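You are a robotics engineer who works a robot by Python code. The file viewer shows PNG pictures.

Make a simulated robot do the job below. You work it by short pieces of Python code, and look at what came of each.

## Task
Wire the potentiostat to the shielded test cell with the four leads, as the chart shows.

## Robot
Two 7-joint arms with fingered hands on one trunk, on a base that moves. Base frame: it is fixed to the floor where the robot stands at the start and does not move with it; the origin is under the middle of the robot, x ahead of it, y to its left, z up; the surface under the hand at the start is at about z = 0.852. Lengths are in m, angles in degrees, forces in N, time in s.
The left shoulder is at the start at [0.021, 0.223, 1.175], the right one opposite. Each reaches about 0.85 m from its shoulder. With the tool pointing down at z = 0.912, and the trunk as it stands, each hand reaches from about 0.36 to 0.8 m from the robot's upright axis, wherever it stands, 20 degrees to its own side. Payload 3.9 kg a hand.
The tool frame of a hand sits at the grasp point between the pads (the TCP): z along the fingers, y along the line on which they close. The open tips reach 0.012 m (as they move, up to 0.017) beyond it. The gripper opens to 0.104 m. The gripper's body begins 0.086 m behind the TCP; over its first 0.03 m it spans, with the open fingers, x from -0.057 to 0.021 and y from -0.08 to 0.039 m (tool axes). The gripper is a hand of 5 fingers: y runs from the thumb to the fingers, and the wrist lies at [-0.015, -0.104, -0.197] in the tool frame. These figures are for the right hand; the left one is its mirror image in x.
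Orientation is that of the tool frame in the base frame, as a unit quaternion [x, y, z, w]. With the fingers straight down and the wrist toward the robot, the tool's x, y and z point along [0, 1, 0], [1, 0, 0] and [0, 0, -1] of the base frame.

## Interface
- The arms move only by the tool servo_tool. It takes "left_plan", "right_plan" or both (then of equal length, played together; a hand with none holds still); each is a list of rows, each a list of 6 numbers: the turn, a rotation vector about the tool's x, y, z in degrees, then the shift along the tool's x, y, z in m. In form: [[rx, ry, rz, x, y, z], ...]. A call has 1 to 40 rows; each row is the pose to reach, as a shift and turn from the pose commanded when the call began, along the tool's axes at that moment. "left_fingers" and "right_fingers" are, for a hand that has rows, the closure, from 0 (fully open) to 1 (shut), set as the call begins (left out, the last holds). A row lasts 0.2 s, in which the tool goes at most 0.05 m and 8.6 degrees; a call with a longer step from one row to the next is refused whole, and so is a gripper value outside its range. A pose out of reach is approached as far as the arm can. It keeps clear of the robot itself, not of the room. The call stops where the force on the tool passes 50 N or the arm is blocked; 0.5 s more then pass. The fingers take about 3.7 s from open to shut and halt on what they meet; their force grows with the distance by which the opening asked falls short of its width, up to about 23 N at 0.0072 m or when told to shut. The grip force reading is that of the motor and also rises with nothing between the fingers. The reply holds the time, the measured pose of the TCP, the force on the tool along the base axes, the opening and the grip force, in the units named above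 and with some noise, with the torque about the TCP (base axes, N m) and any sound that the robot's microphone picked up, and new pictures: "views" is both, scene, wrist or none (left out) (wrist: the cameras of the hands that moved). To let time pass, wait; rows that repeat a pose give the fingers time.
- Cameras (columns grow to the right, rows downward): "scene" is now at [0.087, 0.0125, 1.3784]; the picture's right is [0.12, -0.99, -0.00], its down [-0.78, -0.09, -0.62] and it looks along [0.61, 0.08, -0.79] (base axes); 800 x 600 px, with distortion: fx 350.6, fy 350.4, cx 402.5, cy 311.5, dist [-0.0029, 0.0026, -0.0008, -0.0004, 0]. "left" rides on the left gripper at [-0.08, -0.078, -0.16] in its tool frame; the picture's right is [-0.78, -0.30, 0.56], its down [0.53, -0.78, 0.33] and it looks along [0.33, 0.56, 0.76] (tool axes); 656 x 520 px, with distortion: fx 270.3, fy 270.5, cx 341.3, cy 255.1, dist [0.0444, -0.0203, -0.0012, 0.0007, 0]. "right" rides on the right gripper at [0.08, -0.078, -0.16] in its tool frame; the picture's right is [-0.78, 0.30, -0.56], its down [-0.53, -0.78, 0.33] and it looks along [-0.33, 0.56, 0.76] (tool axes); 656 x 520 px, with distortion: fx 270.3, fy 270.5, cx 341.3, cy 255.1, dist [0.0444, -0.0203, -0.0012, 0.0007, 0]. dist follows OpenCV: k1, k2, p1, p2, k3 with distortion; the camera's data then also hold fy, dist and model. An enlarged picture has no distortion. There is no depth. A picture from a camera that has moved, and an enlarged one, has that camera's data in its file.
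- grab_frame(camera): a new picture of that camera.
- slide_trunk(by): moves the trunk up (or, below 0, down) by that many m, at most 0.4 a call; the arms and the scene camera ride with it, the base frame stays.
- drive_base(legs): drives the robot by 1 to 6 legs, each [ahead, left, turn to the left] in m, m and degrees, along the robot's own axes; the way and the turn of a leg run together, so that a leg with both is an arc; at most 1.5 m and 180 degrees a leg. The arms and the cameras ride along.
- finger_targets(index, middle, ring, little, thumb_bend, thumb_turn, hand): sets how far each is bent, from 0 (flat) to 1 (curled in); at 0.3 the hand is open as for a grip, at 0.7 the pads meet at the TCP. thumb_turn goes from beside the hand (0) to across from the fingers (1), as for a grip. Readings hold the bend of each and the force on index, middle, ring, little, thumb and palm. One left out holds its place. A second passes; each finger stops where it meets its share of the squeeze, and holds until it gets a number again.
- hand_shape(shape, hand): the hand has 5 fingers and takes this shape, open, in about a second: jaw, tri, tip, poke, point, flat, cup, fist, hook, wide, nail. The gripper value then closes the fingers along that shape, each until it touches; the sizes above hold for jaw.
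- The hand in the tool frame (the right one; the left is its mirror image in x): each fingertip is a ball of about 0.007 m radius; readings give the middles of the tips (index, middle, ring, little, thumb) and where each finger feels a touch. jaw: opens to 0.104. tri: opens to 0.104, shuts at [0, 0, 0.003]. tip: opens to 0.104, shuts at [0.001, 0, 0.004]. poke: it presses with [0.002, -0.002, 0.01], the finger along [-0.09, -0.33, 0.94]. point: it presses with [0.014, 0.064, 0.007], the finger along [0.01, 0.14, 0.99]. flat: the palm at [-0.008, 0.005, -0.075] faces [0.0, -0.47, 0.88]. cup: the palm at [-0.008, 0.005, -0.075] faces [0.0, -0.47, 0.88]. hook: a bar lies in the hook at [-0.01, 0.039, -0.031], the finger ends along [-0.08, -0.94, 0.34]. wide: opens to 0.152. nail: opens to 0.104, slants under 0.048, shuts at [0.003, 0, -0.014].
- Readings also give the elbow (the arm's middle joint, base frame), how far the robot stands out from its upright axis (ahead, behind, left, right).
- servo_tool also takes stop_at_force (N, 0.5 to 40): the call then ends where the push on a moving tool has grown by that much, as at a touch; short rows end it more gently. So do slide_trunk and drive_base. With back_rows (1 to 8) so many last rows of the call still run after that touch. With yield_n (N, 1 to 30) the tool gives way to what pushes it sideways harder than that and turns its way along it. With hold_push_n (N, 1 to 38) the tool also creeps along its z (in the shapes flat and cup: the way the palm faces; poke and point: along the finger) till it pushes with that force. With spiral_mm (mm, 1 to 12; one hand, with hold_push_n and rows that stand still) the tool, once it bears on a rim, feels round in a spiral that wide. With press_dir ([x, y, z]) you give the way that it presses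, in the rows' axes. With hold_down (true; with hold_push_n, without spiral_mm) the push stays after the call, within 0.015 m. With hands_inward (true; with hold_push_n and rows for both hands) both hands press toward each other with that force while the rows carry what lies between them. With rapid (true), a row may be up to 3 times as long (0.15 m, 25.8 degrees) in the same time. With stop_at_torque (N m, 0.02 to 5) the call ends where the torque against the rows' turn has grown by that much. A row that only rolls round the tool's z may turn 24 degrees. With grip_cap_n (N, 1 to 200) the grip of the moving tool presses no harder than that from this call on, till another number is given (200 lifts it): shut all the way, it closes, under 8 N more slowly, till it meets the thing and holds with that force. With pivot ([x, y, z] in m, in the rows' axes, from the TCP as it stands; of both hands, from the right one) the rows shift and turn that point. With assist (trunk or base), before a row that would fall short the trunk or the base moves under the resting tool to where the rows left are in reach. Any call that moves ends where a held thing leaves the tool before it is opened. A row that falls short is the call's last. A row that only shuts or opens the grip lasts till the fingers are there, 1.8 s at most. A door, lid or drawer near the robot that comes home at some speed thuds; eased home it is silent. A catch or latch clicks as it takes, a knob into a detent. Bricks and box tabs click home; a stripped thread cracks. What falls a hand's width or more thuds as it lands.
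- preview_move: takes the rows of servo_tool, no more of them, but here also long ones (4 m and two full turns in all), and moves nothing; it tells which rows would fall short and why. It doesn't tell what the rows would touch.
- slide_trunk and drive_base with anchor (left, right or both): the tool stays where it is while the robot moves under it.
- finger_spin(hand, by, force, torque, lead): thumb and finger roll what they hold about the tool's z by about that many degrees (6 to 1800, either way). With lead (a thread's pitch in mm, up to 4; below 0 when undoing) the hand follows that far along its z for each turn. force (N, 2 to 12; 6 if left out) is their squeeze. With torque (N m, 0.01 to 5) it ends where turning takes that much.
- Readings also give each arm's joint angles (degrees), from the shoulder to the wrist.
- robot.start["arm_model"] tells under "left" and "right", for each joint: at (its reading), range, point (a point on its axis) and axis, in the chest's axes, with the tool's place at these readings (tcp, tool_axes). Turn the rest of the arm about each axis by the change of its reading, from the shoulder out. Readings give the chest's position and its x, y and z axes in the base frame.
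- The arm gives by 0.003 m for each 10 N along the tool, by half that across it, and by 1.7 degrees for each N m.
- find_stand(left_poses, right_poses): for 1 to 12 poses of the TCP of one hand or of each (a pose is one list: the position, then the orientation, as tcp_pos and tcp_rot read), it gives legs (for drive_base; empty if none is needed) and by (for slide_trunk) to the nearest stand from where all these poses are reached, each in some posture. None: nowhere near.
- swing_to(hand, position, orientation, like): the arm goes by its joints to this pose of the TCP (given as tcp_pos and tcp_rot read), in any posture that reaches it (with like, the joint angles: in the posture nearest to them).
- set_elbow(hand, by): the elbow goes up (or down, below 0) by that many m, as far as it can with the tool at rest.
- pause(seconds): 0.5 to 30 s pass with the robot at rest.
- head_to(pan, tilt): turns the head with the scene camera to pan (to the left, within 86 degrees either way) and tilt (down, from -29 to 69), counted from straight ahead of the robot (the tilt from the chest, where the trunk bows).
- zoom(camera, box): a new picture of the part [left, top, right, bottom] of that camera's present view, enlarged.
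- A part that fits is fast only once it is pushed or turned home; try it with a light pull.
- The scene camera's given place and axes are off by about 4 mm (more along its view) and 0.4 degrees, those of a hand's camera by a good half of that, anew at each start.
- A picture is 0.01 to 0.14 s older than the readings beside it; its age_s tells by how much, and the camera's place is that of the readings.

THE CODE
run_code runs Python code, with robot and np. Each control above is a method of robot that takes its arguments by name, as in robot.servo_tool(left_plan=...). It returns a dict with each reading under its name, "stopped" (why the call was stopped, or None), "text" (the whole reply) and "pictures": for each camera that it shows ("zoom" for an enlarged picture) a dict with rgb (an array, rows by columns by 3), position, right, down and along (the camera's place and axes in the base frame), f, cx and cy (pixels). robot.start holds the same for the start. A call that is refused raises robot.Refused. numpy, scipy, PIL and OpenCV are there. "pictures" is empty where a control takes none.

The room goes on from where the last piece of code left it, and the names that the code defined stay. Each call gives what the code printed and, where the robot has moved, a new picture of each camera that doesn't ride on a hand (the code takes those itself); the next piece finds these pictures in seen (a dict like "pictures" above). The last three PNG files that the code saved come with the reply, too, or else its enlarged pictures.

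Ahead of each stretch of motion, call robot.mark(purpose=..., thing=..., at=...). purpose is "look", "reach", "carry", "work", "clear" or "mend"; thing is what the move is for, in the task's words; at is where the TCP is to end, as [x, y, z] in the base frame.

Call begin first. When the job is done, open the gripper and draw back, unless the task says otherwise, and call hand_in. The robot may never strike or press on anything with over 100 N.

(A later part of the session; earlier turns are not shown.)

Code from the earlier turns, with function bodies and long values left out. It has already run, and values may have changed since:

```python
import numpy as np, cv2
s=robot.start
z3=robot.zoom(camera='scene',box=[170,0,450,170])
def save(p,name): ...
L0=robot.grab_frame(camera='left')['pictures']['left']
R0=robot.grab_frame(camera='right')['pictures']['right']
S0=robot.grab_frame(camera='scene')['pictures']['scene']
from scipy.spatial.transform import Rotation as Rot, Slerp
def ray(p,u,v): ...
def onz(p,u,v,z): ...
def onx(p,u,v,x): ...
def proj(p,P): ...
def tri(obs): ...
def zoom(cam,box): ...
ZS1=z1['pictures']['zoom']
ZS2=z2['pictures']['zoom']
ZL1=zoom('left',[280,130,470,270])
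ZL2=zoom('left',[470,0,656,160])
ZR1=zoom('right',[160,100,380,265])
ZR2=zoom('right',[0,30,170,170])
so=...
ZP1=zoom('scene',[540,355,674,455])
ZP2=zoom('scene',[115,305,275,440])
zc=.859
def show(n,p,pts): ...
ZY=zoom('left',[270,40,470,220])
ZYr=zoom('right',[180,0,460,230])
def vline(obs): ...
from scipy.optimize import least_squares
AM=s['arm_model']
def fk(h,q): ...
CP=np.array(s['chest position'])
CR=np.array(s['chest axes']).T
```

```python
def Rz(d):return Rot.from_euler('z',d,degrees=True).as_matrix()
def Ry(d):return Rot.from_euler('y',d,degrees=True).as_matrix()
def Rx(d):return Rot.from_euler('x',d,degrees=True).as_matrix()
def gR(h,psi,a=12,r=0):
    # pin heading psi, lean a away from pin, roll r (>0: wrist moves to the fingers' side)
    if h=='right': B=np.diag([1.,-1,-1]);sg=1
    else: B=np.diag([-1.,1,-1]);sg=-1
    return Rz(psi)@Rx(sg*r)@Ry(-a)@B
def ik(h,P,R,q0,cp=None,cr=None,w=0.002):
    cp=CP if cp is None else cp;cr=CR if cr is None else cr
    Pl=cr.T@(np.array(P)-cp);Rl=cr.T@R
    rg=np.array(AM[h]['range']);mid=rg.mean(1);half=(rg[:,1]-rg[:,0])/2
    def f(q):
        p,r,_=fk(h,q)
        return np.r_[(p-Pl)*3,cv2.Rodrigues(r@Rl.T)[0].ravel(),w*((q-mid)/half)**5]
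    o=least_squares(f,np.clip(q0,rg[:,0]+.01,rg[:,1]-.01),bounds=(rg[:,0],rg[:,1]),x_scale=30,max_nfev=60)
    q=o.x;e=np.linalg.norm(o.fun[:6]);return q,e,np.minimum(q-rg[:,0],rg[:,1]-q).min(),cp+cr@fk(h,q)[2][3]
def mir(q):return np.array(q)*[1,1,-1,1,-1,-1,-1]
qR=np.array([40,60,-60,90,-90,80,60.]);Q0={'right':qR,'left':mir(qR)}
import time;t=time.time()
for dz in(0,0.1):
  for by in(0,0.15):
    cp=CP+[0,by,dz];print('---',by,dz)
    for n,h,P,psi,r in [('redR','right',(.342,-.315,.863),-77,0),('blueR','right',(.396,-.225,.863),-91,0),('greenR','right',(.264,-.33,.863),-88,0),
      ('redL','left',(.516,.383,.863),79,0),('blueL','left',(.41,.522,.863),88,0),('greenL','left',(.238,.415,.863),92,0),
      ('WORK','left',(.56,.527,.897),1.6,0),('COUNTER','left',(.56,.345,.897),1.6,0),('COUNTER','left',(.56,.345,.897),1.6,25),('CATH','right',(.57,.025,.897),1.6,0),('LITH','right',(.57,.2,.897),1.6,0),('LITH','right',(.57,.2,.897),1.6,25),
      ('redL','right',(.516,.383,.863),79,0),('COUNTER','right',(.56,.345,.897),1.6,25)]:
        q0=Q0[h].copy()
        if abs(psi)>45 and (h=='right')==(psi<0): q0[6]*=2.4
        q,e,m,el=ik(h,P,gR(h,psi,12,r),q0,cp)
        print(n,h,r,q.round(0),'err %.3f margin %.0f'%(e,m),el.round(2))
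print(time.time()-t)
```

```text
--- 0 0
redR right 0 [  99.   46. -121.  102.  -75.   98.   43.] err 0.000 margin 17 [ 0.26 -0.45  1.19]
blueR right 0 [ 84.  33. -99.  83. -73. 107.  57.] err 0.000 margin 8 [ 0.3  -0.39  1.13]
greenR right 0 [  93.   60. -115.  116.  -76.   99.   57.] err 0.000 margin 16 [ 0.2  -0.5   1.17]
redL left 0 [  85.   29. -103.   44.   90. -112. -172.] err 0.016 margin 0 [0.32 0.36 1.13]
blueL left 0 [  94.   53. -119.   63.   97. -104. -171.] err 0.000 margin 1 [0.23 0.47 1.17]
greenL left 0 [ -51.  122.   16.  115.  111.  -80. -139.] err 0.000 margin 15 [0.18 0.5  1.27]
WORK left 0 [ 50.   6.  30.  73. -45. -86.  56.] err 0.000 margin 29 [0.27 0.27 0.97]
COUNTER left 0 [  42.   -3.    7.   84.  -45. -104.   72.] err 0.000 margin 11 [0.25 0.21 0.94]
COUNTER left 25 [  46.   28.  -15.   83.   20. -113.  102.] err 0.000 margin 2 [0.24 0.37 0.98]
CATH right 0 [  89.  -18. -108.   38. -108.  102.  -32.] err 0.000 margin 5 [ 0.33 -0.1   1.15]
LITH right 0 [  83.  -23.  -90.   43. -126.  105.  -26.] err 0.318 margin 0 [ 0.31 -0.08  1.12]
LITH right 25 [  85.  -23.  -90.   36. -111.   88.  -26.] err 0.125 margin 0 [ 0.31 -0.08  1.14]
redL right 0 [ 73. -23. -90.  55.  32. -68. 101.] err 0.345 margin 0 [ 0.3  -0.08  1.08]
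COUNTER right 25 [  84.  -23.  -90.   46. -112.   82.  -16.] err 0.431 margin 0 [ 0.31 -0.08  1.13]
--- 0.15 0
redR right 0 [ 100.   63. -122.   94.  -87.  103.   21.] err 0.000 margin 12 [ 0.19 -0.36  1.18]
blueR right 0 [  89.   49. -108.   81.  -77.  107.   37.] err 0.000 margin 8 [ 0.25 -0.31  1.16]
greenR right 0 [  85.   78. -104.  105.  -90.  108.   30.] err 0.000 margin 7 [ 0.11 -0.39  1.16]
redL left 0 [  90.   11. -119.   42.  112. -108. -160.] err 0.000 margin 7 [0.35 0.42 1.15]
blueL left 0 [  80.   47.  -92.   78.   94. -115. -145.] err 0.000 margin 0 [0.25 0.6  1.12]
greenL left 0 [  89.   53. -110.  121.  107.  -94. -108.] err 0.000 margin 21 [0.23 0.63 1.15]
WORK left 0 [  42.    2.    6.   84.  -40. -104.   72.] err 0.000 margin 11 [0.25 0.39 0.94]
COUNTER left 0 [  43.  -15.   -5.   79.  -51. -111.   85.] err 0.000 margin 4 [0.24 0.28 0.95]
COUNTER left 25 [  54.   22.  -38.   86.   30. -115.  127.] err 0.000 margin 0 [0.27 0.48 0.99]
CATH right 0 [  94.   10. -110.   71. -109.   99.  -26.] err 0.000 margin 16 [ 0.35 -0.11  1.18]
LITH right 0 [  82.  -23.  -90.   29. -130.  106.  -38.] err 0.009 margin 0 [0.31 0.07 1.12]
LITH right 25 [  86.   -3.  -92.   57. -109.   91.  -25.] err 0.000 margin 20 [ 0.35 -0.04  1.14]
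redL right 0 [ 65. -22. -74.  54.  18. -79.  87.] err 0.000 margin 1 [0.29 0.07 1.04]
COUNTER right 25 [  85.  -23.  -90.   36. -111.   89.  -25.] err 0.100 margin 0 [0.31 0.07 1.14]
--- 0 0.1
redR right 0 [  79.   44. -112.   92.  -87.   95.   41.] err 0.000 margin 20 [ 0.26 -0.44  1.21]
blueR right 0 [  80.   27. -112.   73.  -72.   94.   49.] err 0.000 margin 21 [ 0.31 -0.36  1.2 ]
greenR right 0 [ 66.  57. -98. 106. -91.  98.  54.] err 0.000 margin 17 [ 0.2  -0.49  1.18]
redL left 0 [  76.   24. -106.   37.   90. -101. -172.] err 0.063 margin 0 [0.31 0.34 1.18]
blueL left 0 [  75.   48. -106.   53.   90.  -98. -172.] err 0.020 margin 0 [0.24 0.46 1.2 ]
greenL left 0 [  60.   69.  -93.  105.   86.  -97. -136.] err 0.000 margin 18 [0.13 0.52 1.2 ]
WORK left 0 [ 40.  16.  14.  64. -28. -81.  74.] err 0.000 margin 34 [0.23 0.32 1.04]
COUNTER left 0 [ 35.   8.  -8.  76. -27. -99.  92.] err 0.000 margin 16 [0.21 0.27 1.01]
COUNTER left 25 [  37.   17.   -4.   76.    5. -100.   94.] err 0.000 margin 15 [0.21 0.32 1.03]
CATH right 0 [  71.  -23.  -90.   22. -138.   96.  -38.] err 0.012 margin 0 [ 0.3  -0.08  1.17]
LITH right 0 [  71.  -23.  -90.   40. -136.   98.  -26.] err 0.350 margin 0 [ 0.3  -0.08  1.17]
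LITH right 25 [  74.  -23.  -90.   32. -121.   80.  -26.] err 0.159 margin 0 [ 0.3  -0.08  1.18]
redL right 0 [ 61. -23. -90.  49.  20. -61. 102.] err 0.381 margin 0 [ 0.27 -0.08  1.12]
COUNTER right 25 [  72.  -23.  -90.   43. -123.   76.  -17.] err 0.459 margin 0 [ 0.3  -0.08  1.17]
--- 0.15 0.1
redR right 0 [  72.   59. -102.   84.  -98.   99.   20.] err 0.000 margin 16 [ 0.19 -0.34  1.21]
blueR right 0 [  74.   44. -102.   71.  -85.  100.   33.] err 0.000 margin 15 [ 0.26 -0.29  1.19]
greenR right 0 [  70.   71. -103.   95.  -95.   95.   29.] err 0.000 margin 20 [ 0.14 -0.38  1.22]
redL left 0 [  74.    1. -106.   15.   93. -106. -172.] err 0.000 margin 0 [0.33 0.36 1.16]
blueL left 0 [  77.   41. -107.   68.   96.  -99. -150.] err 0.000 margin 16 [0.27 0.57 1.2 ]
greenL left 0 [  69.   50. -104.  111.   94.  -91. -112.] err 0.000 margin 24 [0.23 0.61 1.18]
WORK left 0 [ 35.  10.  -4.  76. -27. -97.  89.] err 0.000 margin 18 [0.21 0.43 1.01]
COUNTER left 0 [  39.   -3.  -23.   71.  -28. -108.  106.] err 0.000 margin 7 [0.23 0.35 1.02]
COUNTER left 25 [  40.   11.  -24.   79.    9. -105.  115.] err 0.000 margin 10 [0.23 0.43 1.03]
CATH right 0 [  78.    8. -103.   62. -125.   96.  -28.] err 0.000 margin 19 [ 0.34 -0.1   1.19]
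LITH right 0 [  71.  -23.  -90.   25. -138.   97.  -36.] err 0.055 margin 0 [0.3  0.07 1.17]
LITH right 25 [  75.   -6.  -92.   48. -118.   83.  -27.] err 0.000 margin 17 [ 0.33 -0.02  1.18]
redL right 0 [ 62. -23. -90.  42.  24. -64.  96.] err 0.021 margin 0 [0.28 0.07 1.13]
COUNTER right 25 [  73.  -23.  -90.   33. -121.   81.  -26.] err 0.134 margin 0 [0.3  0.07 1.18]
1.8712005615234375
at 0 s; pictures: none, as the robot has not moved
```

```python
Q0={'right':np.array([75,40,-100,75,-95,95,10.]),'left':np.array([75,40,-100,75,95,-95,-110.])}
T=[('redR','right',(.342,-.315,.863),-77,0),('blueR','right',(.396,-.225,.863),-91,0),('greenR','right',(.264,-.33,.863),-88,0),('greenR2','right',(.31,-.13,.863),-105,0),
      ('redL','left',(.516,.383,.863),79,0),('blueL','left',(.41,.522,.863),88,0),('greenL','left',(.238,.415,.863),92,0),
      ('WORK','left',(.56,.527,.897),1.6,0),('COUNTER','left',(.56,.345,.897),1.6,0),('COUNTER','left',(.56,.345,.897),1.6,25),('CATH','right',(.57,.025,.897),1.6,0),('LITH','right',(.57,.2,.897),1.6,0),('LITH','right',(.57,.2,.897),1.6,25)]
for bx,by,dz in[(.05,.1,.1),(.05,.16,.1),(.08,.16,.1),(.05,.22,.1),(.08,.16,.06)]:
    cp=CP+[bx,by,dz];print('---',bx,by,dz)
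    for n,h,P,psi,r in T:
        q,e,m,el=ik(h,P,gR(h,psi,12,r),Q0[h],cp)
        print(n,h,r,q.round(0),'err %.3f margin %.0f'%(e,m),el.round(2))
ZB=zoom('scene',[280,470,560,600])
```

```text
--- 0.05 0.1 0.1
redR right 0 [  72.   62. -105.  100.  -97.   97.   33.] err 0.000 margin 18 [ 0.23 -0.4   1.21]
blueR right 0 [  74.   46. -104.   87.  -83.   97.   46.] err 0.000 margin 18 [ 0.3  -0.35  1.2 ]
greenR right 0 [  68.   73. -105.  109.  -96.   93.   41.] err 0.000 margin 22 [ 0.17 -0.43  1.22]
greenR2 right 0 [  73.   46. -107.  105.  -78.   84.   76.] err 0.000 margin 31 [ 0.3  -0.34  1.19]
redL left 0 [  79.   23. -111.   54.   99. -100. -156.] err 0.000 margin 15 [0.37 0.43 1.2 ]
blueL left 0 [  78.   52. -109.   79.   94.  -96. -150.] err 0.000 margin 19 [0.28 0.57 1.21]
greenL left 0 [  65.   62. -104.  119.   87.  -91. -114.] err 0.000 margin 24 [0.22 0.6  1.19]
WORK left 0 [  98.   39. -147.  100.   49.  -73. -172.] err 0.303 margin 0 [0.33 0.52 1.28]
COUNTER left 0 [ 103.   14. -147.   97.   73.  -72. -172.] err 0.152 margin 0 [0.39 0.39 1.32]
COUNTER left 25 [ 106.   29. -147.  103.   66.  -50. -172.] err 0.172 margin 0 [0.36 0.47 1.33]
CATH right 0 [  82.    4. -110.   70. -116.   98.  -16.] err 0.000 margin 17 [ 0.39 -0.12  1.21]
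LITH right 0 [  69.  -23.  -90.   37. -138.  104.  -27.] err 0.078 margin 0 [0.34 0.02 1.16]
LITH right 25 [  72.   -9.  -88.   55. -124.   89.  -19.] err 0.000 margin 14 [ 0.37 -0.05  1.16]
--- 0.05 0.16 0.1
redR right 0 [  74.   67. -107.   95.  -99.   95.   23.] err 0.000 margin 20 [ 0.21 -0.36  1.22]
blueR right 0 [  75.   52. -104.   84.  -86.   97.   38.] err 0.000 margin 18 [ 0.28 -0.31  1.2 ]
greenR right 0 [  70.   78. -107.  103.  -97.   92.   30.] err 0.000 margin 23 [ 0.15 -0.38  1.23]
greenR2 right 0 [  76.   53. -110.  104.  -78.   85.   67.] err 0.000 margin 30 [ 0.27 -0.31  1.21]
redL left 0 [  80.   15. -113.   51.  104. -100. -151.] err 0.000 margin 15 [0.38 0.45 1.19]
blueL left 0 [  78.   47. -110.   83.   97.  -96. -142.] err 0.000 margin 19 [0.3  0.61 1.21]
greenL left 0 [  66.   52. -106.  120.   90.  -89. -104.] err 0.000 margin 24 [0.26 0.63 1.17]
WORK left 0 [ 101.   32. -147.  101.   57.  -74. -172.] err 0.241 margin 0 [0.36 0.55 1.3 ]
COUNTER left 0 [ 104.    5. -147.   93.   81.  -70. -172.] err 0.135 margin 0 [0.4  0.4  1.32]
COUNTER left 25 [ 107.   20. -147.  101.   75.  -48. -172.] err 0.128 margin 0 [0.38 0.48 1.34]
CATH right 0 [  83.   13. -111.   78. -119.   97.  -16.] err 0.000 margin 18 [ 0.39 -0.12  1.21]
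LITH right 0 [  76.  -18. -105.   43. -119.  101.  -23.] err 0.000 margin 5 [0.36 0.06 1.18]
LITH right 25 [  77.    2.  -97.   68. -115.   85.  -15.] err 0.000 margin 25 [ 0.39 -0.05  1.18]
--- 0.08 0.16 0.1
redR right 0 [  71.   71. -106.  101. -101.   95.   25.] err 0.000 margin 20 [ 0.22 -0.37  1.22]
blueR right 0 [  73.   56. -104.   91.  -87.   96.   42.] err 0.000 margin 19 [ 0.29 -0.32  1.2 ]
greenR right 0 [  68.   82. -107.  108.  -99.   90.   32.] err 0.000 margin 25 [ 0.16 -0.38  1.24]
greenR2 right 0 [  74.   56. -110.  110.  -81.   84.   70.] err 0.000 margin 31 [ 0.29 -0.33  1.2 ]
redL left 0 [  80.   21. -112.   63.  102.  -98. -144.] err 0.000 margin 17 [0.41 0.48 1.2 ]
blueL left 0 [  72.   52. -102.   90.   92.  -98. -138.] err 0.000 margin 17 [0.3  0.63 1.19]
greenL left 0 [  64.   54. -106.  125.   87.  -88. -101.] err 0.000 margin 19 [0.28 0.64 1.17]
WORK left 0 [ 101.   34. -147.  105.   57.  -76. -172.] err 0.201 margin 0 [0.38 0.56 1.3 ]
COUNTER left 0 [ 105.    5. -147.   97.   83.  -71. -172.] err 0.083 margin 0 [0.42 0.4  1.33]
COUNTER left 25 [ 108.   21. -147.  105.   74.  -49. -172.] err 0.084 margin 0 [0.4  0.49 1.34]
CATH right 0 [  84.   15. -114.   86. -116.   98.  -10.] err 0.000 margin 17 [ 0.42 -0.13  1.22]
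LITH right 0 [  77.  -15. -106.   54. -117.  103.  -15.] err 0.000 margin 8 [0.4  0.04 1.19]
LITH right 25 [  73.    4.  -93.   76. -120.   90.  -11.] err 0.000 margin 25 [ 0.41 -0.07  1.17]
--- 0.05 0.22 0.1
redR right 0 [  74.   70. -108.   88. -101.   93.   13.] err 0.000 margin 22 [ 0.19 -0.3   1.23]
blueR right 0 [  75.   56. -105.   79.  -88.   97.   29.] err 0.000 margin 18 [ 0.26 -0.26  1.21]
greenR right 0 [  74.   81. -111.   95.  -98.   90.   20.] err 0.000 margin 25 [ 0.14 -0.32  1.24]
greenR2 right 0 [  73.   61. -107.  102.  -81.   89.   58.] err 0.000 margin 26 [ 0.24 -0.28  1.21]
redL left 0 [  78.    7. -112.   46.  105. -101. -148.] err 0.000 margin 14 [0.39 0.47 1.19]
blueL left 0 [  78.   41. -109.   85.   99.  -95. -134.] err 0.000 margin 20 [0.32 0.64 1.2 ]
greenL left 0 [  69.   41. -109.  118.   94.  -85.  -96.] err 0.000 margin 26 [0.31 0.64 1.17]
WORK left 0 [ 102.   24. -147.  100.   65.  -73. -172.] err 0.188 margin 0 [0.37 0.56 1.31]
COUNTER left 0 [ 104.   -4. -147.   88.   89.  -70. -172.] err 0.138 margin 0 [0.39 0.41 1.32]
COUNTER left 25 [ 108.   10. -147.   97.   83.  -47. -172.] err 0.104 margin 0 [0.39 0.49 1.34]
CATH right 0 [  87.   21. -117.   84. -117.   91.  -16.] err 0.000 margin 24 [ 0.38 -0.1   1.24]
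LITH right 0 [  78.   -5. -106.   59. -118.  101.  -18.] err 0.000 margin 14 [0.38 0.05 1.19]
LITH right 25 [  73.   12.  -92.   77. -121.   88.  -17.] err 0.000 margin 27 [ 0.38 -0.05  1.17]
--- 0.08 0.16 0.06
redR right 0 [  79.   74. -109.  105.  -99.   99.   25.] err 0.000 margin 16 [ 0.21 -0.37  1.2 ]
blueR right 0 [  80.   59. -107.   96.  -84.   99.   43.] err 0.000 margin 16 [ 0.28 -0.33  1.19]
greenR right 0 [  76.   86. -109.  113.  -98.   96.   32.] err 0.000 margin 19 [ 0.14 -0.39  1.22]
greenR2 right 0 [  80.   59. -111.  115.  -77.   86.   72.] err 0.000 margin 29 [ 0.28 -0.33  1.19]
redL left 0 [  85.   23. -113.   69.  106. -100. -142.] err 0.000 margin 15 [0.41 0.49 1.19]
blueL left 0 [  80.   54. -107.   95.   97. -100. -136.] err 0.000 margin 15 [0.3  0.64 1.19]
greenL left 0 [  70.   56. -107.  130.   92.  -89.  -98.] err 0.000 margin 14 [0.29 0.64 1.15]
WORK left 0 [ 107.   34. -147.  110.   59.  -78. -172.] err 0.226 margin 0 [0.37 0.56 1.29]
COUNTER left 0 [ 111.    5. -147.  101.   86.  -71. -172.] err 0.099 margin 0 [0.42 0.4  1.32]
COUNTER left 25 [ 114.   22. -147.  109.   77.  -50. -172.] err 0.104 margin 0 [0.39 0.49 1.33]
CATH right 0 [  92.   15. -117.   90. -109.   97.   -9.] err 0.000 margin 18 [ 0.42 -0.13  1.22]
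LITH right 0 [  84.  -14. -110.   59. -108.  104.  -13.] err 0.000 margin 9 [0.41 0.03 1.18]
LITH right 25 [  78.    5.  -93.   79. -116.   93.  -10.] err 0.000 margin 22 [ 0.42 -0.07  1.15]
at 0 s; pictures: 019_zoom.png
```

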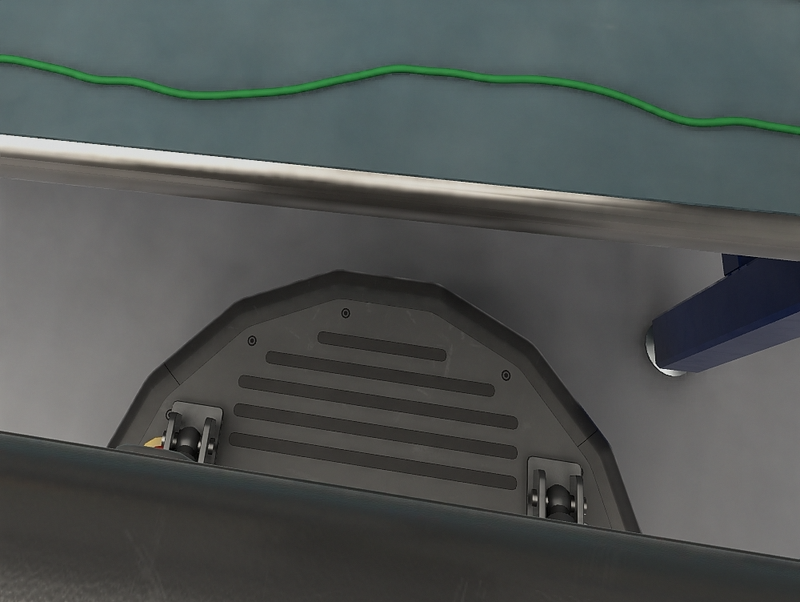

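```python
Q0['left']=Q0['right'].copy()
for bx,by,dz in[(.05,.2,.1),(.05,.24,.1)]:
    cp=CP+[bx,by,dz];print('---',bx,by,dz)
    for n,h,P,psi,r in T+[('WORK','left',(.56,.527,.897),1.6,25),('WORKpre','left',(.48,.527,.93),1.6,0),('redLpre','left',(.516,.383,.98),79,0),('blueLpre','left',(.41,.522,1.0),88,0),('yelR','right',(.843,-.1,.863),91,-15)]:
        q,e,m,el=ik(h,P,gR(h,psi,12,r),Q0[h],cp)
        print(n,h,r,q.round(0),'err %.3f margin %.0f'%(e,m),el.round(2))
print('yellow')
for bx,by,hd,dz in[(.08,0,0,0),(.08,0,0,-.08),(.08,.0,20,0),(.08,0.05,-35,0),(.05,0.0,-35,0.05),(.05,0.0,-35,0.1),(.08,0.0,-45,0.1)]:
    cp=np.array([bx,by,0])+Rz(hd)@CP+[0,0,dz];cr=Rz(hd)@CR
    for h,psi in(('right',91),('left',-89)):
      for q0 in([75,40,-100,75,-95,95,-150.],[75,40,-100,75,-95,95,150.],[60,20,-30,40,0,-50,0.],[60,20,-100,40,-60,50,-100.]):
        q,e,m,el=ik(h,(.843,-.1,.863),gR(h,psi,0 if h=='right' else 12,-15),np.array(q0),cp,cr)
        if e<.01: print((bx,by,hd,dz),h,q.round(0),'err %.3f margin %.0f'%(e,m),el.round(2))
```

```text
--- 0.05 0.2 0.1
redR right 0 [  74.   69. -108.   90. -100.   94.   16.] err 0.000 margin 21 [ 0.2  -0.32  1.23]
blueR right 0 [  75.   55. -105.   81.  -87.   97.   32.] err 0.000 margin 18 [ 0.26 -0.28  1.21]
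greenR right 0 [  73.   80. -110.   98.  -98.   91.   23.] err 0.000 margin 24 [ 0.14 -0.34  1.24]
greenR2 right 0 [  74.   59. -108.  103.  -80.   88.   61.] err 0.000 margin 27 [ 0.25 -0.29  1.21]
redL left 0 [  79.   10. -113.   48.  -75.  100.   31.] err 0.000 margin 15 [0.39 0.46 1.19]
blueL left 0 [  79.   43. -110.   84.  -81.   95.   43.] err 0.000 margin 20 [0.32 0.63 1.21]
greenL left 0 [  62.   45. -100.  119.  -90.   91.   82.] err 0.000 margin 24 [0.28 0.64 1.15]
WORK left 0 [  89.   38. -120.   90. -122.   86.  -22.] err 0.000 margin 27 [0.34 0.61 1.25]
COUNTER left 0 [  83.   14. -112.   80. -116.   97.  -12.] err 0.000 margin 18 [0.39 0.49 1.22]
COUNTER left 25 [  80.   31. -101.   91. -116.   80.  -16.] err 0.000 margin 35 [0.35 0.58 1.21]
CATH right 0 [  85.   18. -115.   82. -118.   93.  -16.] err 0.000 margin 22 [ 0.38 -0.11  1.23]
LITH right 0 [  80.  -10. -111.   55. -114.   99.  -18.] err 0.000 margin 13 [0.38 0.05 1.2 ]
LITH right 25 [  79.    8. -101.   74. -113.   83.  -14.] err 0.000 margin 31 [ 0.39 -0.05  1.2 ]
WORK left 25 [  85.   53. -110.   91. -112.   67.  -35.] err 0.000 margin 37 [0.28 0.67 1.24]
WORKpre left 0 [  99.   45. -129.  112. -121.   89.  -10.] err 0.000 margin 18 [0.31 0.65 1.29]
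redLpre left 0 [ 85.  18. -98.  63. -79. 115.  40.] err 0.000 margin 0 [0.39 0.51 1.23]
blueLpre left 0 [ 102.   47. -119.   96.  -67.  102.   47.] err 0.000 margin 13 [0.31 0.65 1.3 ]
yelR right -15 [  72.   13. -145.    7. -156.  -19.  -53.] err 0.154 margin 2 [ 0.37 -0.08  1.15]
--- 0.05 0.24 0.1
redR right 0 [  74.   71. -108.   85. -101.   93.    9.] err 0.000 margin 22 [ 0.19 -0.29  1.23]
blueR right 0 [  75.   57. -105.   77.  -88.   97.   26.] err 0.000 margin 18 [ 0.25 -0.25  1.21]
greenR right 0 [  76.   81. -113.   92.  -98.   89.   16.] err 0.000 margin 26 [ 0.14 -0.3   1.25]
greenR2 right 0 [  73.   63. -107.  100.  -81.   89.   55.] err 0.000 margin 26 [ 0.23 -0.27  1.21]
redL left 0 [  78.    4. -111.   43.  -75.  102.   32.] err 0.000 margin 13 [0.39 0.47 1.18]
blueL left 0 [  80.   38. -112.   85.  -78.   93.   48.] err 0.000 margin 22 [0.33 0.65 1.21]
greenL left 0 [  63.   38. -101.  117.  -88.   90.   87.] err 0.000 margin 25 [0.3  0.65 1.14]
WORK left 0 [  92.   31. -126.   89. -116.   84.  -16.] err 0.000 margin 21 [0.36 0.62 1.26]
COUNTER left 0 [  82.    8. -110.   75. -116.   99.  -12.] err 0.000 margin 16 [0.39 0.49 1.21]
COUNTER left 25 [  78.   25.  -99.   88. -116.   83.  -14.] err 0.000 margin 32 [0.37 0.59 1.2 ]
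CATH right 0 [  89.   23. -120.   85. -116.   89.  -16.] err 0.000 margin 26 [ 0.38 -0.09  1.25]
LITH right 0 [  80.   -2. -108.   64. -117.  100.  -17.] err 0.000 margin 15 [0.39 0.05 1.2 ]
LITH right 25 [  76.   15.  -95.   80. -118.   86.  -17.] err 0.000 margin 29 [ 0.38 -0.05  1.18]
WORK left 25 [  84.   49. -107.   93. -114.   70.  -30.] err 0.000 margin 40 [0.3  0.7  1.23]
WORKpre left 0 [  96.   40. -125.  111. -118.   93.   -6.] err 0.000 margin 22 [0.33 0.66 1.28]
redLpre left 0 [  97.    8. -122.   59.  -57.  103.   37.] err 0.000 margin 12 [0.4  0.49 1.29]
blueLpre left 0 [ 103.   42. -120.   97.  -64.   99.   51.] err 0.000 margin 16 [0.32 0.67 1.31]
yelR right -15 [  72.   16. -145.    7. -152.  -21.  -57.] err 0.178 margin 2 [ 0.37 -0.06  1.15]
yellow
(0.08, 0, 0, 0) right [  79.    5.  -92.   32. -132.   34. -130.] err 0.000 margin 28 [ 0.42 -0.23  1.1 ]
(0.08, 0, 0, 0) right [ 70.   3. -58.  32.  25. -40.  37.] err 0.000 margin 26 [ 0.41 -0.22  1.06]
(0.08, 0, 0, 0) right [  88.    2. -132.   32. -103.   24. -119.] err 0.000 margin 15 [ 0.43 -0.22  1.14]
(0.08, 0, 0, -0.08) right [  90.   10. -103.   42. -121.   39. -127.] err 0.000 margin 33 [ 0.43 -0.26  1.08]
(0.08, 0, 0, -0.08) right [ 73.   6. -52.  42.  25. -51.  34.] err 0.000 margin 29 [ 0.42 -0.24  1.  ]
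(0.08, 0, 0, -0.08) right [  98.    6. -127.   42. -103.   31. -121.] err 0.000 margin 20 [ 0.43 -0.24  1.11]
(0.08, 0.0, 20, 0) right [  86.   42. -108.   69. -144.   42.  -99.] err 0.000 margin 20 [ 0.48 -0.31  1.14]
(0.08, 0.0, 20, 0) right [ 44.  20. -13.  69.   4. -59.  26.] err 0.000 margin 43 [ 0.42 -0.23  0.95]
(0.08, 0.0, 20, 0) right [ 103.   32. -144.   69. -138.   30.  -75.] err 0.000 margin 3 [ 0.5  -0.26  1.21]
(0.08, 0.05, -35, 0) left [  83.   34. -103.   63. -147.   49.  -80.] err 0.000 margin 17 [0.55 0.2  1.12]
(0.08, 0.05, -35, 0) left [ 47.  12. -10.  63. -10. -58.  46.] err 0.000 margin 35 [0.46 0.13 0.96]
(0.08, 0.05, -35, 0) left [  93.   30. -126.   63. -138.   42.  -69.] err 0.000 margin 21 [0.55 0.18 1.17]
(0.05, 0.0, -35, 0.05) left [  79.   36. -107.   54. -148.   38.  -79.] err 0.000 margin 16 [0.52 0.16 1.15]
(0.05, 0.0, -35, 0.05) left [ 45.  16.  -9.  54.  -6. -48.  44.] err 0.000 margin 39 [0.43 0.11 1.01]
(0.05, 0.0, -35, 0.05) left [  85.   33. -123.   54. -143.   34.  -70.] err 0.000 margin 21 [0.52 0.15 1.18]
(0.05, 0.0, -35, 0.1) left [  71.   31. -101.   44. -153.   33.  -78.] err 0.000 margin 11 [0.5  0.14 1.16]
(0.05, 0.0, -35, 0.1) left [ 45.  15. -10.  44.  -9. -38.  48.] err 0.000 margin 38 [0.43 0.1  1.05]
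(0.05, 0.0, -35, 0.1) left [  80.   27. -129.   44. -144.   28.  -62.] err 0.000 margin 18 [0.51 0.12 1.2 ]
(0.08, 0.0, -45, 0.1) left [  72.   51. -106.   69. -162.   44.  -61.] err 0.000 margin 2 [0.57 0.17 1.19]
(0.08, 0.0, -45, 0.1) left [  81.   48. -124.   69.   21.  -41.  129.] err 0.000 margin 23 [0.58 0.15 1.22]
(0.08, 0.0, -45, 0.1) left [ 27.  25.  -3.  69.  -6. -49.  53.] err 0.000 margin 48 [0.45 0.14 1.01]
(0.08, 0.0, -45, 0.1) left [  76.   50. -115.   69. -161.   43.  -57.] err 0.000 margin 3 [0.57 0.16 1.2 ]
at 0 s; pictures: none, as the robot has not moved
```

```python
r=s
def brief(r,h):
    print('t',r['time_s'],'stopped',r['stopped'],'pos',r[h+'_tcp_pos'],'rot',r[h+'_tcp_rot'],'F',r[h+'_wrist_force'],'w',r[h+'_grip_width'],'gf',r[h+'_finger_force'],'ff',r[h+'_finger forces'],'q',r[h+'_joint angles'])
robot.mark(purpose='reach',thing='blue lead',at=[0.396,-0.225,0.863])
r=robot.slide_trunk(by=0.095)
r=robot.drive_base(legs=[[0.05,0.22,0]])
print(r['text'])
r=robot.head_to(pan=0,tilt=56)
S1=r['pictures']['scene']
```

```text
time_s: 4.2
left_tcp_pos: [0.3766, 0.6872, 1.2477]
left_tcp_rot: [0.707, 0.707, -0.003, 0.001]
left_wrist_force: [0.9, -0.7, 0.0]
left_wrist_torque: [0.0, 0.03, 0.01]
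left_grip_width: 0.1033
left_finger_force: 0.0
left_shape: jaw
left_bend: [0.3, 0.3, 0.3, 0.3, 0.3, 0.97]
left_finger forces: [0.1, 0.0, 0.0, 0.0, 0.0, 0.0]
left_fingertips: [[-0.006, 0.0585, 0.003], [0.011, 0.0594, 0.0038], [0.0278, 0.0611, 0.0006], [0.043, 0.0579, -0.0192], [0.0004, -0.0586, 0.0021]]
left_joint angles: [15.7, 76.4, 33.9, 114.6, 83.2, -106.0, 17.3]
left_elbow: [0.0929, 0.7673, 1.2129]
right_tcp_pos: [0.4199, 0.2447, 1.2702]
right_tcp_rot: [0.706, 0.708, 0.0, 0.002]
right_wrist_force: [-0.4, 0.7, -0.1]
right_wrist_torque: [-0.04, -0.01, 0.01]
right_grip_width: 0.1037
right_finger_force: 0.1
right_shape: jaw
right_bend: [0.3, 0.3, 0.3, 0.3, 0.3, 0.97]
right_finger forces: [0.0, 0.1, 0.0, 0.0, 0.0, 0.0]
right_fingertips: [[0.0057, 0.0578, 0.0034], [-0.0107, 0.0592, 0.0033], [-0.0278, 0.059, -0.0004], [-0.0434, 0.0563, -0.0191], [0.0001, -0.0585, 0.0024]]
right_joint angles: [112.8, 15.1, -74.3, 110.5, -99.1, 105.8, -87.9]
right_elbow: [0.3539, -0.0678, 1.4037]
trunk travel left (down, up): [-0.385, 0.006]
robot x, y, heading: [0.0523, 0.2244, 0.1]
stands out: [0.445, 0.306, 0.615, 0.347]
chest position: [0.021, 0.2265, 1.2694]
chest axes: [[1.0, 0.0016, -0.0011], [-0.0016, 1.0, -0.0035], [0.0011, 0.0035, 1.0]]
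head pan, tilt: [7.1, 49.5]
at 5 s; pictures: scene
```

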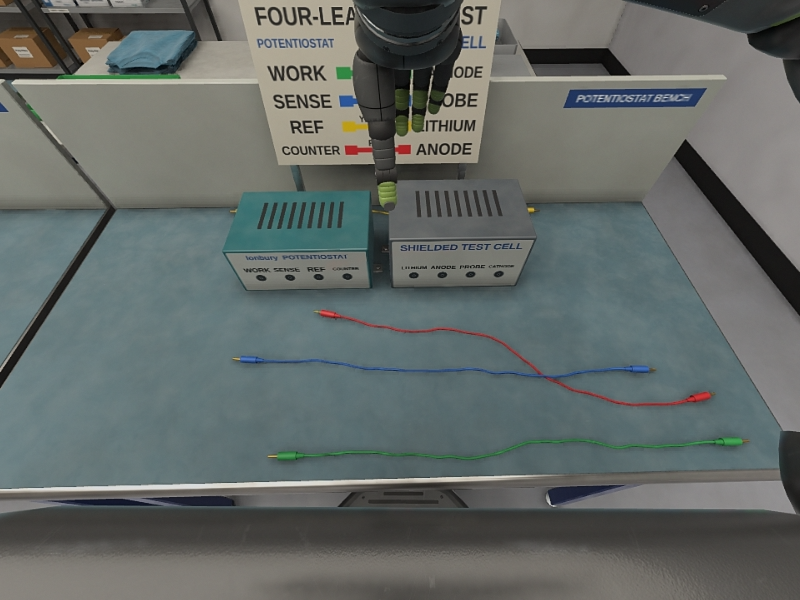

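```python
NAMES=['WORK','SENSE','REF','COUNTER','LITHIUM','ANODE','PROBE','CATHODE']
SOCK={k:tri(o)[0] for k,o in so.items()}
def find_sock(p,uv,rad):
    g=cv2.GaussianBlur(p['rgb'].astype(np.float32).mean(2),(0,0),0.7);H,W=g.shape
    u,v=int(uv[0]),int(uv[1]);rad=int(rad)
    if not(3<u<W-3 and 3<v<H-3):return None
    x0,y0=max(u-rad,0),max(v-rad,0);sub=g[y0:v+rad,x0:u+rad]
    th=(np.percentile(sub,3)+np.percentile(sub,70))/2
    m=(sub<th).astype(np.uint8)
    cs,_=cv2.findContours(m,cv2.RETR_EXTERNAL,cv2.CHAIN_APPROX_NONE);best=None
    for c in cs:
        if len(c)<25:continue
        (cx,cy),(a,b),an=cv2.fitEllipse(c);ar=cv2.contourArea(c)
        t=np.radians(an);d=c[:,0]-[cx,cy];e=np.hypot((d@[np.cos(t),np.sin(t)])/(a/2),(d@[-np.sin(t),np.cos(t)])/(b/2))
        if e.std()>0.04 or max(a,b)<rad*0.5:continue
        if best is None or ar>best[0]:best=(ar,cx+x0,cy+y0,a,b)
    return None if best is None else best[1:]
def zoom_at(cam,p,P,k=5):
    H,W=p['rgb'].shape[:2];u,v=proj(p,P)[0];w,hh=W/k,H/k
    if not(0<u<W and 0<v<H) or (np.array(P)-p['position'])@p['along']<0:return None
    l=np.clip(u-w/2,0,W-w);t=np.clip(v-hh/2,0,H-hh)
    return zoom(cam,[l,t,l+w,t+hh])
def lite(p):return {k:v for k,v in p.items() if k!='rgb'}
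OBS=[]
def add_obs(cam,z,k,pred=None):
    dist=(SOCK[k]-z['position'])@z['along']
    f=find_sock(z,proj(z,SOCK[k])[0] if pred is None else pred,z['f']*0.025/dist)
    if f is not None:OBS.append((cam,lite(z),k,f[0],f[1]))
    return f
for cam,z,ks in[('scene',ZS1,NAMES[:4]),('scene',ZS2,NAMES[4:7]),('left',ZL1,NAMES[:4]),('left',ZL2,NAMES[4:]),('right',ZR1,NAMES[4:]),('right',ZR2,NAMES[1:4])]:
    for k in ks:print(cam,k,np.round(add_obs(cam,z,k) or [0],1))
def grab(cam):return robot.grab_frame(camera=cam)['pictures'][cam]
def survey(cam,ks=NAMES,k=5):
    p=grab(cam);got=[]
    for n in ks:
        z=zoom_at(cam,p,SOCK[n],k)
        if z is not None and add_obs(cam,z,n) is not None:got.append(n)
    print(cam,'saw',got);return p
S1=survey('scene');L1=survey('left');R1=survey('right')
CAL={c:np.zeros(6) for c in('scene','left','right')}
def cor(cam,p,c=None):
    c=CAL[cam] if c is None else c
    A=np.array([p['right'],p['down'],p['along']]).T
    A2=A@cv2.Rodrigues(c[3:].copy())[0];q=dict(p)
    q['position']=np.array(p['position'])+A@c[:3];q['right'],q['down'],q['along']=A2.T
    return q
def bundle(verbose=True):
    global BOX
    def socks(x):
        S={}
        for b in range(2):
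            cx,cy,cz,yaw,pitch=x[18+5*b:23+5*b]
            for i in range(4):S[NAMES[4*b+i]]=np.array([cx,cy,cz])+(1.5-i)*pitch*np.array([-np.sin(yaw),np.cos(yaw),0])
        return S
    pre=[]
    for cam,p,k,u,v in OBS:
        A=np.array([p['right'],p['down'],p['along']]).T;o,d=ray(p,u,v);pre.append((list(CAL).index(cam),A,o,A.T@d,k))
    def f(x):
        S=socks(x);res=[];Rs=[cv2.Rodrigues(x[6*i+3:6*i+6].copy())[0] for i in range(3)]
        for i,A,o,d,k in pre:
            w=S[k]-(o+A@x[6*i:6*i+3]);dd=A@Rs[i]@d
            res+=list(np.cross(dd,w)/(0.0003+0.001*np.linalg.norm(w)))
        res+=list(x[:6]/[.003,.003,.005,.006,.006,.006])+list(x[6:12]/[.002,.002,.003,.004,.004,.004])+list(x[12:18]/[.002,.002,.003,.004,.004,.004])
        return np.array(res)
    x0=np.r_[np.zeros(18),.584,.435,.897,.03,.06,.59,.113,.9,.03,.06]
    o=least_squares(f,x0,x_scale=1e-3,loss='soft_l1',f_scale=2);x=o.x
    sd=np.sqrt(np.diag(np.linalg.inv(o.jac.T@o.jac)))
    for i,c in enumerate(CAL):CAL[c]=x[6*i:6*i+6]
    SOCK.update(socks(x));BOX=x[18:].reshape(2,5)
    e=np.linalg.norm(o.fun[:-18].reshape(-1,3),axis=1)
    if verbose:
        print('n',len(OBS),'rms',np.sqrt((e**2).mean()).round(2),'max',e.max().round(2))
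        for c in CAL:print(c,CAL[c][:3]*1000,np.degrees(CAL[c][3:]))
        print(BOX,'\nsd',sd[18:]*1000)
    return e
e=bundle();print(e.round(1))
save(L1,'l.png');save(R1,'r.png')
```

```text
scene WORK [226.1 417.7  22.6  45.2]
scene SENSE [339.  425.2  23.6  44. ]
scene REF [452.7 432.6  24.5  43.2]
scene COUNTER [567.6 440.1  25.5  42.1]
code11:15: RuntimeWarning: divide by zero encountered in divide
  t=np.radians(an);d=c[:,0]-[cx,cy];e=np.hypot((d@[np.cos(t),np.sin(t)])/(a/2),(d@[-np.sin(t),np.cos(t)])/(b/2))
numpy/_core/_methods.py:190: RuntimeWarning: invalid value encountered in subtract
  x = asanyarray(arr - arrmean)
scene LITHIUM [145.8 416.8  25.   36.6]
scene ANODE [253.9 423.9  25.6  36.2]
scene PROBE [363.1 430.9  26.   36.1]
left WORK [255.5 383.9  19.9  33.7]
left SENSE [339.4 321.   21.1  35.6]
left REF [429.7 253.2  22.2  37.7]
left COUNTER [527.1 180.2  23.1  41.2]
left LITHIUM [153.2 387.6  22.5  48.9]
left ANODE [272.2 298.4  22.8  55.2]
left PROBE [402.5 200.7  22.9  63. ]
left CATHODE [545.8  93.2  23.2  72.3]
right LITHIUM [119.8 226.3  18.8  39.9]
right ANODE [216.6 288.6  18.   36. ]
right PROBE [305.5 345.9  17.5  32.7]
right CATHODE [387.2 398.3  16.3  30.6]
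right SENSE [92.9 96.4 24.9 85.8]
right REF [272.4 212.   24.6  74. ]
right COUNTER [433.7 315.7  24.1  64.5]
scene saw ['WORK', 'SENSE', 'REF', 'COUNTER', 'LITHIUM', 'ANODE', 'PROBE', 'CATHODE']
left saw ['WORK', 'SENSE', 'REF', 'COUNTER']
right saw ['WORK', 'SENSE', 'REF', 'COUNTER', 'LITHIUM', 'ANODE', 'PROBE', 'CATHODE']
n 42 rms 0.25 max 0.54
scene [-1.8803  1.2709 -1.6554] [-0.2148 -0.2085 -0.2112]
left [ 0.3519 -0.7846  4.7007] [ 0.0805 -0.1593  0.1183]
right [ 0.8663  0.8381 -4.2173] [-0.0664 -0.045  -0.0986]
[[0.58   0.4369 0.8966 0.0305 0.0602]
 [0.5896 0.116  0.897  0.0305 0.0601]] 
sd [1.9992 1.9127 2.2677 3.894  0.2127 1.9275 1.8349 2.3459 4.2824 0.2447]
[0.3 0.1 0.2 0.2 0.  0.  0.1 0.2 0.2 0.2 0.2 0.1 0.2 0.2 0.3 0.3 0.2 0.2 0.1 0.4 0.4 0.3 0.3 0.3 0.3 0.2 0.1 0.1 0.1 0.2 0.3 0.3 0.3 0.3 0.5 0.5 0.4 0.4 0.2
 0.1 0.  0.1]
at 5 s; pictures: l.png, r.png
```

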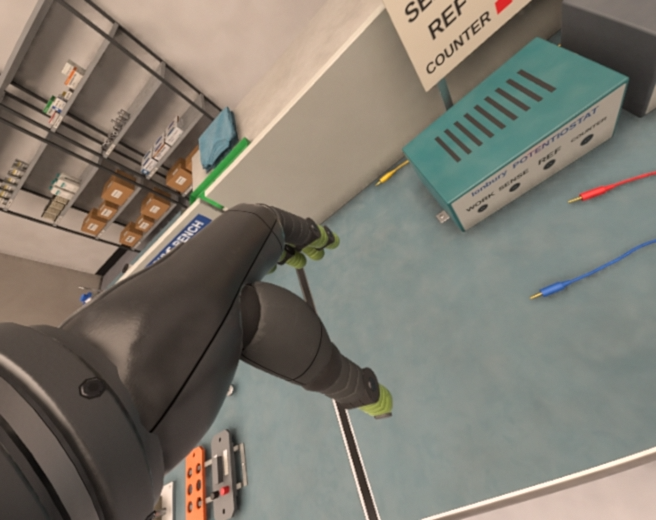

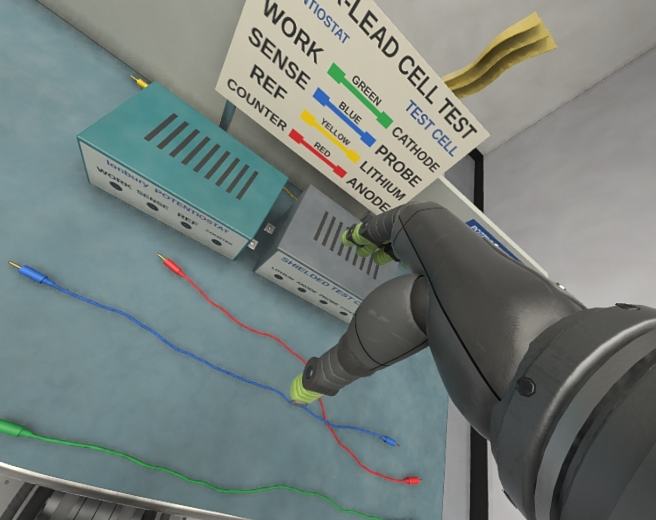

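```python
import warnings;warnings.filterwarnings('ignore')
from scipy.spatial import ConvexHull
DIM=dict(hl=.0155,r=.007,pin=.017)
def cmask(rgb,col):
    h=cv2.cvtColor(cv2.GaussianBlur(rgb,(0,0),0.8),cv2.COLOR_RGB2HSV).astype(int);H,S,V=h[...,0],h[...,1],h[...,2]
    m={'red':((H<9)|(H>168))&(S>105),'blue':(H>102)&(H<122)&(S>112),'green':(H>55)&(H<78)&(S>105),'yellow':(H>15)&(H<31)&(S>100),'gold':(H>12)&(H<31)&(S>70)}[col]
    return (m&(V>18)).astype(np.uint8)
def parts(p,C,d,D=None):
    D=D or DIM;d=d/np.linalg.norm(d);a=np.cross(d,[0,0,1.]);a/=np.linalg.norm(a);b=np.cross(d,a)
    t=np.linspace(0,2*np.pi,28,endpoint=False);ring=np.outer(np.cos(t),a)+np.outer(np.sin(t),b);hl,rr,pn=D['hl'],D['r'],D['pin'];out=[]
    for prof in([(-hl,rr-.001),(-hl+.001,rr),(hl-.001,rr),(hl,rr-.001)],[(-hl-.012,.0028),(-hl+.001,.0047)],[(hl-.001,.002),(hl+pn-.002,.002),(hl+pn,.0005)]):
        uv=proj(p,np.vstack([C+s_*d+r_*ring for s_,r_ in prof]));hh=ConvexHull(uv);out.append((uv[hh.vertices],hh.equations))
    return out
def sdist(ps,pts):return np.min([(pts@eq[:,:2].T+eq[:,2]).max(1) for _,eq in ps],axis=0)
def dvec(yaw,pit=0):return np.array([np.cos(yaw)*np.cos(pit),np.sin(yaw)*np.cos(pit),np.sin(pit)])
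def edge_pts(p,col):
    m=cmask(p['rgb'],col)|cmask(p['rgb'],'gold');m=cv2.morphologyEx(m,cv2.MORPH_CLOSE,np.ones((3,3),np.uint8))
    cs,_=cv2.findContours(m,cv2.RETR_EXTERNAL,cv2.CHAIN_APPROX_NONE)
    return np.vstack([c[:,0] for c in cs if len(c)>25]).astype(float)
def overlay(p,C,d,half=None):
    im=p['rgb'].copy();ps=parts(p,C,d)
    for v,_ in ps:cv2.polylines(im,[np.round(v*16).astype(np.int32)],True,(255,255,255),1,cv2.LINE_AA,4)
    if half:
        u,v=proj(p,C)[0];im=cv2.getRectSubPix(im,(2*half,2*half),(float(round(u))+.5,float(round(v))+.5))
    return im
ZT=0.852
def fit_table(p,col,C,psi,dims=False,z=None):
    z=ZT+.007 if z is None else z
    pts=edge_pts(p,col);x=np.array([C[0],C[1],np.radians(psi)]+([DIM['hl'],DIM['r'],DIM['pin']] if dims else []))
    mm=p['f']*.001/((np.array([C[0],C[1],z])-p['position'])@p['along'])
    def ps(x):return parts(p,np.array([x[0],x[1],z]),dvec(x[2]),dict(hl=x[3],r=x[4],pin=x[5]) if dims else None)
    for gate in(9,4,1.5):
        q=pts[np.abs(sdist(ps(x),pts))<gate*mm]
        o=least_squares(lambda x:(sdist(ps(x),q)+.5)/mm,x,loss='cauchy',f_scale=gate/4,x_scale=[.001,.001,.03]+[.001]*(3*dims),diff_step=1e-5);x=o.x
    return np.array([x[0],x[1],z]),np.degrees(x[2]),x[3:],np.median(np.abs(o.fun))
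PL={'blueR':((.393,-.222),-91),'redR':((.339,-.313),-77),'greenR':((.261,-.328),-88),'redL':((.513,.384),79),'blueL':((.408,.523),88),'greenL':((.233,.417),92)}
ims=[];S1=grab('scene')
for k,(c,psi) in list(PL.items()):
    z=cor('scene',zoom_at('scene',S1,[c[0],c[1],.859],6))
    C,psi,dm,e=fit_table(z,k[:-1],c,psi,True);print(k,C,round(psi,1),dm,round(e,2));PL[k]=(C,psi)
    ims.append(overlay(z,C,dvec(np.radians(psi)),170))
save(np.vstack([np.hstack(ims[:3]),np.hstack(ims[3:])]),'o.png')
```

```text
blueR [ 0.3925 -0.2182  0.859 ] -91.0 [0.0168 0.0064 2.2128] 0.11
redR [ 0.3384 -0.3093  0.859 ] -76.5 [0.0162 0.0064 0.0168] 0.1
greenR [ 0.2613 -0.3241  0.859 ] -87.7 [0.0161 0.0064 0.0168] 0.1
redL [0.5122 0.383  0.859 ] 76.7 [0.017  0.0064 0.0174] 0.12
blueL [0.4058 0.521  0.859 ] 87.0 [0.0174 0.0065 0.0173] 0.12
greenL [0.2324 0.415  0.859 ] 92.2 [0.0165 0.0064 0.0176] 0.1
at 5 s; pictures: o.png
```

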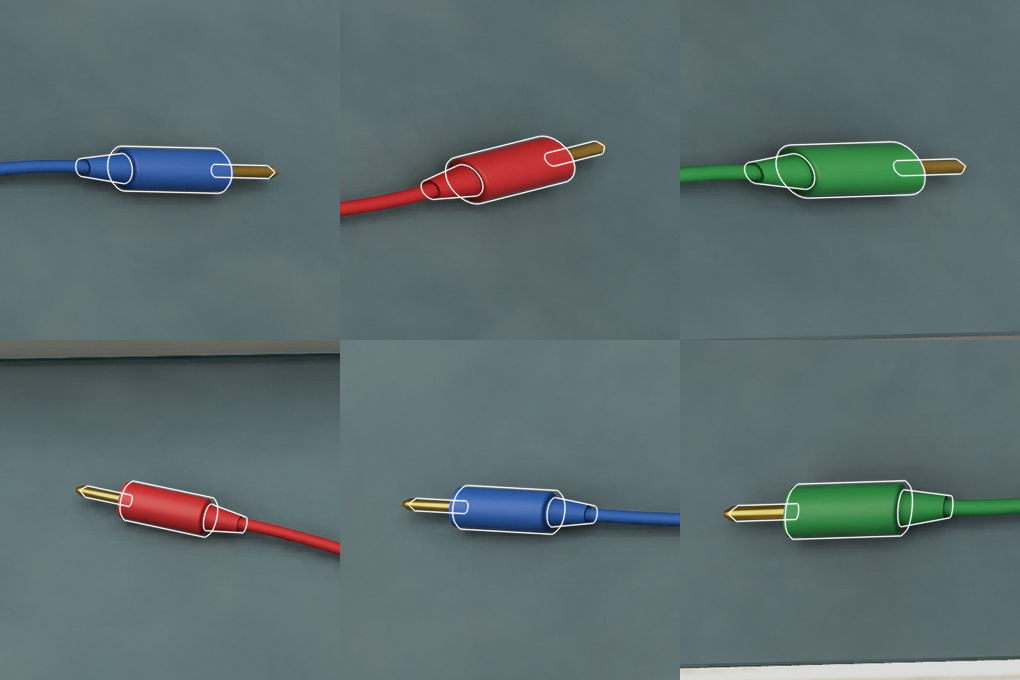

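```python
DIM.update(hl=.016,r=.0062,pin=.0168)
def pose(r,h):return np.array(r[h+'_tcp_pos']),Rot.from_quat(r[h+'_tcp_rot']).as_matrix()
def rows_from(p0,R0,poses):return [list(np.r_[np.degrees(Rot.from_matrix(R0.T@R).as_rotvec()),R0.T@(p-p0)]) for p,R in poses]
def path(p0,R0,wps,v=.04,w=7.8,smooth=1.0):
    P=np.array([p0]+[np.array(a,float) for a,b in wps]);Rs=Rot.from_matrix([R0]+[b for a,b in wps])
    vs=np.broadcast_to(v,(len(wps),))
    dur=np.array([max(np.linalg.norm(P[i+1]-P[i])/vs[i],np.degrees((Rs[i].inv()*Rs[i+1]).magnitude())/w,1e-3) for i in range(len(wps))])
    tt=np.r_[0,np.cumsum(dur)];T=tt[-1];sl=Slerp(tt,Rs);n=int(np.ceil(T+2*smooth));out=[]
    for t in np.linspace(-smooth,T+smooth,n+1)[1:]:
        ts=np.clip(t+np.linspace(-smooth,smooth,21),0,T)
        out.append((np.array([np.interp(ts,tt,P[:,j]).mean() for j in range(3)]),sl(ts).mean().as_matrix()))
    return out
CMD={}
def cur(h):return CMD.get(h) or pose(r,h)
def plan(h,wps,**k):
    p0,R0=cur(h);return rows_from(p0,R0,path(p0,R0,wps,**k))
def prev(h,wps,**k):
    rows=plan(h,wps,**k);o=robot.preview_move(**{h+'_plan':rows});print(len(rows),'rows:',o['text']);return o
def go(h,wps,fingers=None,v=.04,w=7.8,smooth=1.0,**kw):
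    global r
    a={h+'_plan':plan(h,wps,v=v,w=w,smooth=smooth)}
    if fingers is not None:a[h+'_fingers']=fingers
    r=robot.servo_tool(**a,**kw)
    CMD[h]=None if(r['stopped'] or 'hold_push_n' in kw or 'yield_n' in kw) else (np.array(wps[-1][0],float),wps[-1][1])
    p,R=pose(r,h);er=p-wps[-1][0]
    if np.linalg.norm(er)>.006:CMD[h]=None
    brief(r,h);print('  err mm',(er*1000).round(1),'deg',np.degrees(Rot.from_matrix(R@wps[-1][1].T).as_rotvec()).round(2));return r
C,psi=PL['blueR'];d=dvec(np.radians(psi))
hov=C-d*0.011+[0,0,.055]
wps=[((.40,-.04,1.10),gR('right',0,0,0)),(hov,gR('right',psi,0,0))]
o=prev('right',wps);print(o.keys())
```

```text
26 rows: right hand would fall short: row 26 (row 26: joint 7 at its end (1 is at the shoulder); short by 0.003 m and 160.0 degrees; another posture of the arm reaches the last pose; with assist the robot looks for a place from which the rows are in reach)
right fingertips at the last pose, as now bent (base frame): [[0.333, -0.212, 0.913], [0.333, -0.195, 0.912], [0.333, -0.178, 0.916], [0.335, -0.163, 0.935], [0.45, -0.209, 0.914]]
dict_keys(['stopped', 'text', 'right hand would fall short', 'right fingertips at the last pose, as now bent (base frame)', 'pictures'])
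at 5 s; pictures: scene
```

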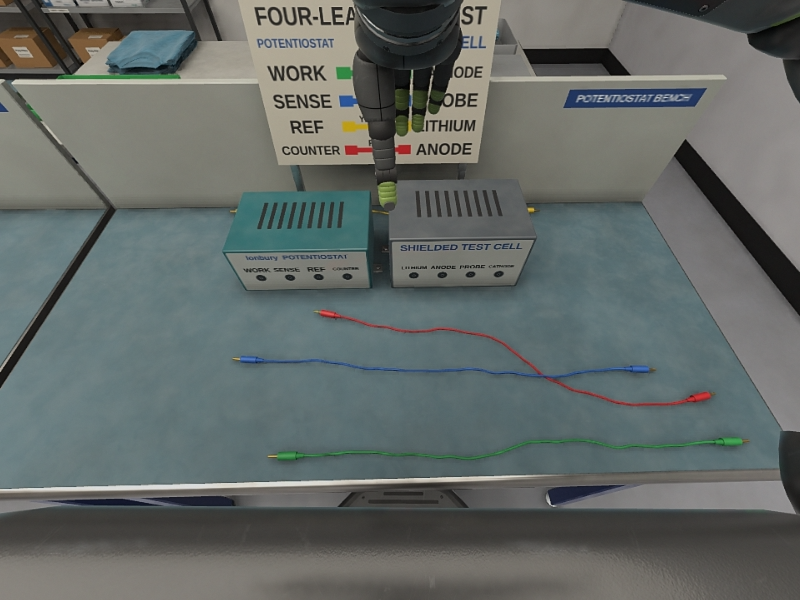

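```python
def rows_from(p0,R0,poses):
    out=[];last=np.zeros(3)
    for p,R in poses:
        v=np.degrees(Rot.from_matrix(R0.T@R).as_rotvec());n=np.linalg.norm(v)
        if n>90:
            v2=v*(n-360)/n
            if np.linalg.norm(v2-last)<np.linalg.norm(v-last):v=v2
        last=v;out.append([float(a) for a in np.r_[v,R0.T@(p-p0)]])
    return out
def ok(o):return not any('fall short' in k and o[k] and 'row' in str(o[k]) and 'no row' not in str(o[k]) for k in o)
o=prev('right',wps)
if ok(o):
    robot.mark(purpose='reach',thing='blue lead, right plug',at=[float(a) for a in C])
    r=robot.hand_shape(shape='nail',hand='right');print(r['right_fingertips'],r['right_bend'])
    go('right',wps,fingers=0.77,views='wrist');print(r['right_fingertips'],r['right_bend'])
    Rp=r['pictures']['right'];save(Rp,'r.png')
    Zr=zoom_at('right',Rp,hov-[0,0,.015],3);save(Zr,'zr.png')
    Sp=grab('scene');Zs=zoom_at('scene',Sp,hov,5);save(Zs,'zs.png')
```

```text
26 rows: every row is in reach
right fingertips at the last pose, as now bent (base frame): [[0.333, -0.212, 0.913], [0.333, -0.195, 0.912], [0.333, -0.178, 0.916], [0.335, -0.163, 0.935], [0.45, -0.209, 0.914]]
[[0.0005, 0.0577, 0.0024], [-0.0088, -0.0035, -0.0418], [-0.0249, -0.0071, -0.0497], [-0.0368, -0.0092, -0.055], [0.0001, -0.0585, 0.0024]] [0.31, 0.9, 0.92, 0.92, 0.3, 0.97]
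t 12.2 stopped None pos [0.3914, -0.2093, 0.9141] rot [-0.701, 0.714, 0.001, -0.001] F [-0.1, 0.0, 0.4] w 0.0246 gf 0.2 ff [0.0, 0.0, 0.0, 0.0, 0.0, 0.0] q [92.9, 58.2, -124.7, 82.0, -69.8, 93.3, 19.1]
  err mm [-1.3 -2.1  0.1] deg [ 0.    0.16 -0.05]
[[0.0027, 0.0187, -0.0139], [-0.0088, -0.0042, -0.0463], [-0.0247, -0.0071, -0.0549], [-0.0367, -0.0081, -0.0609], [0.0019, -0.0203, -0.0153]] [0.71, 0.93, 0.95, 0.96, 0.5, 1.0]
at 12 s; pictures: scene, r.png, zr.png, zs.png
```

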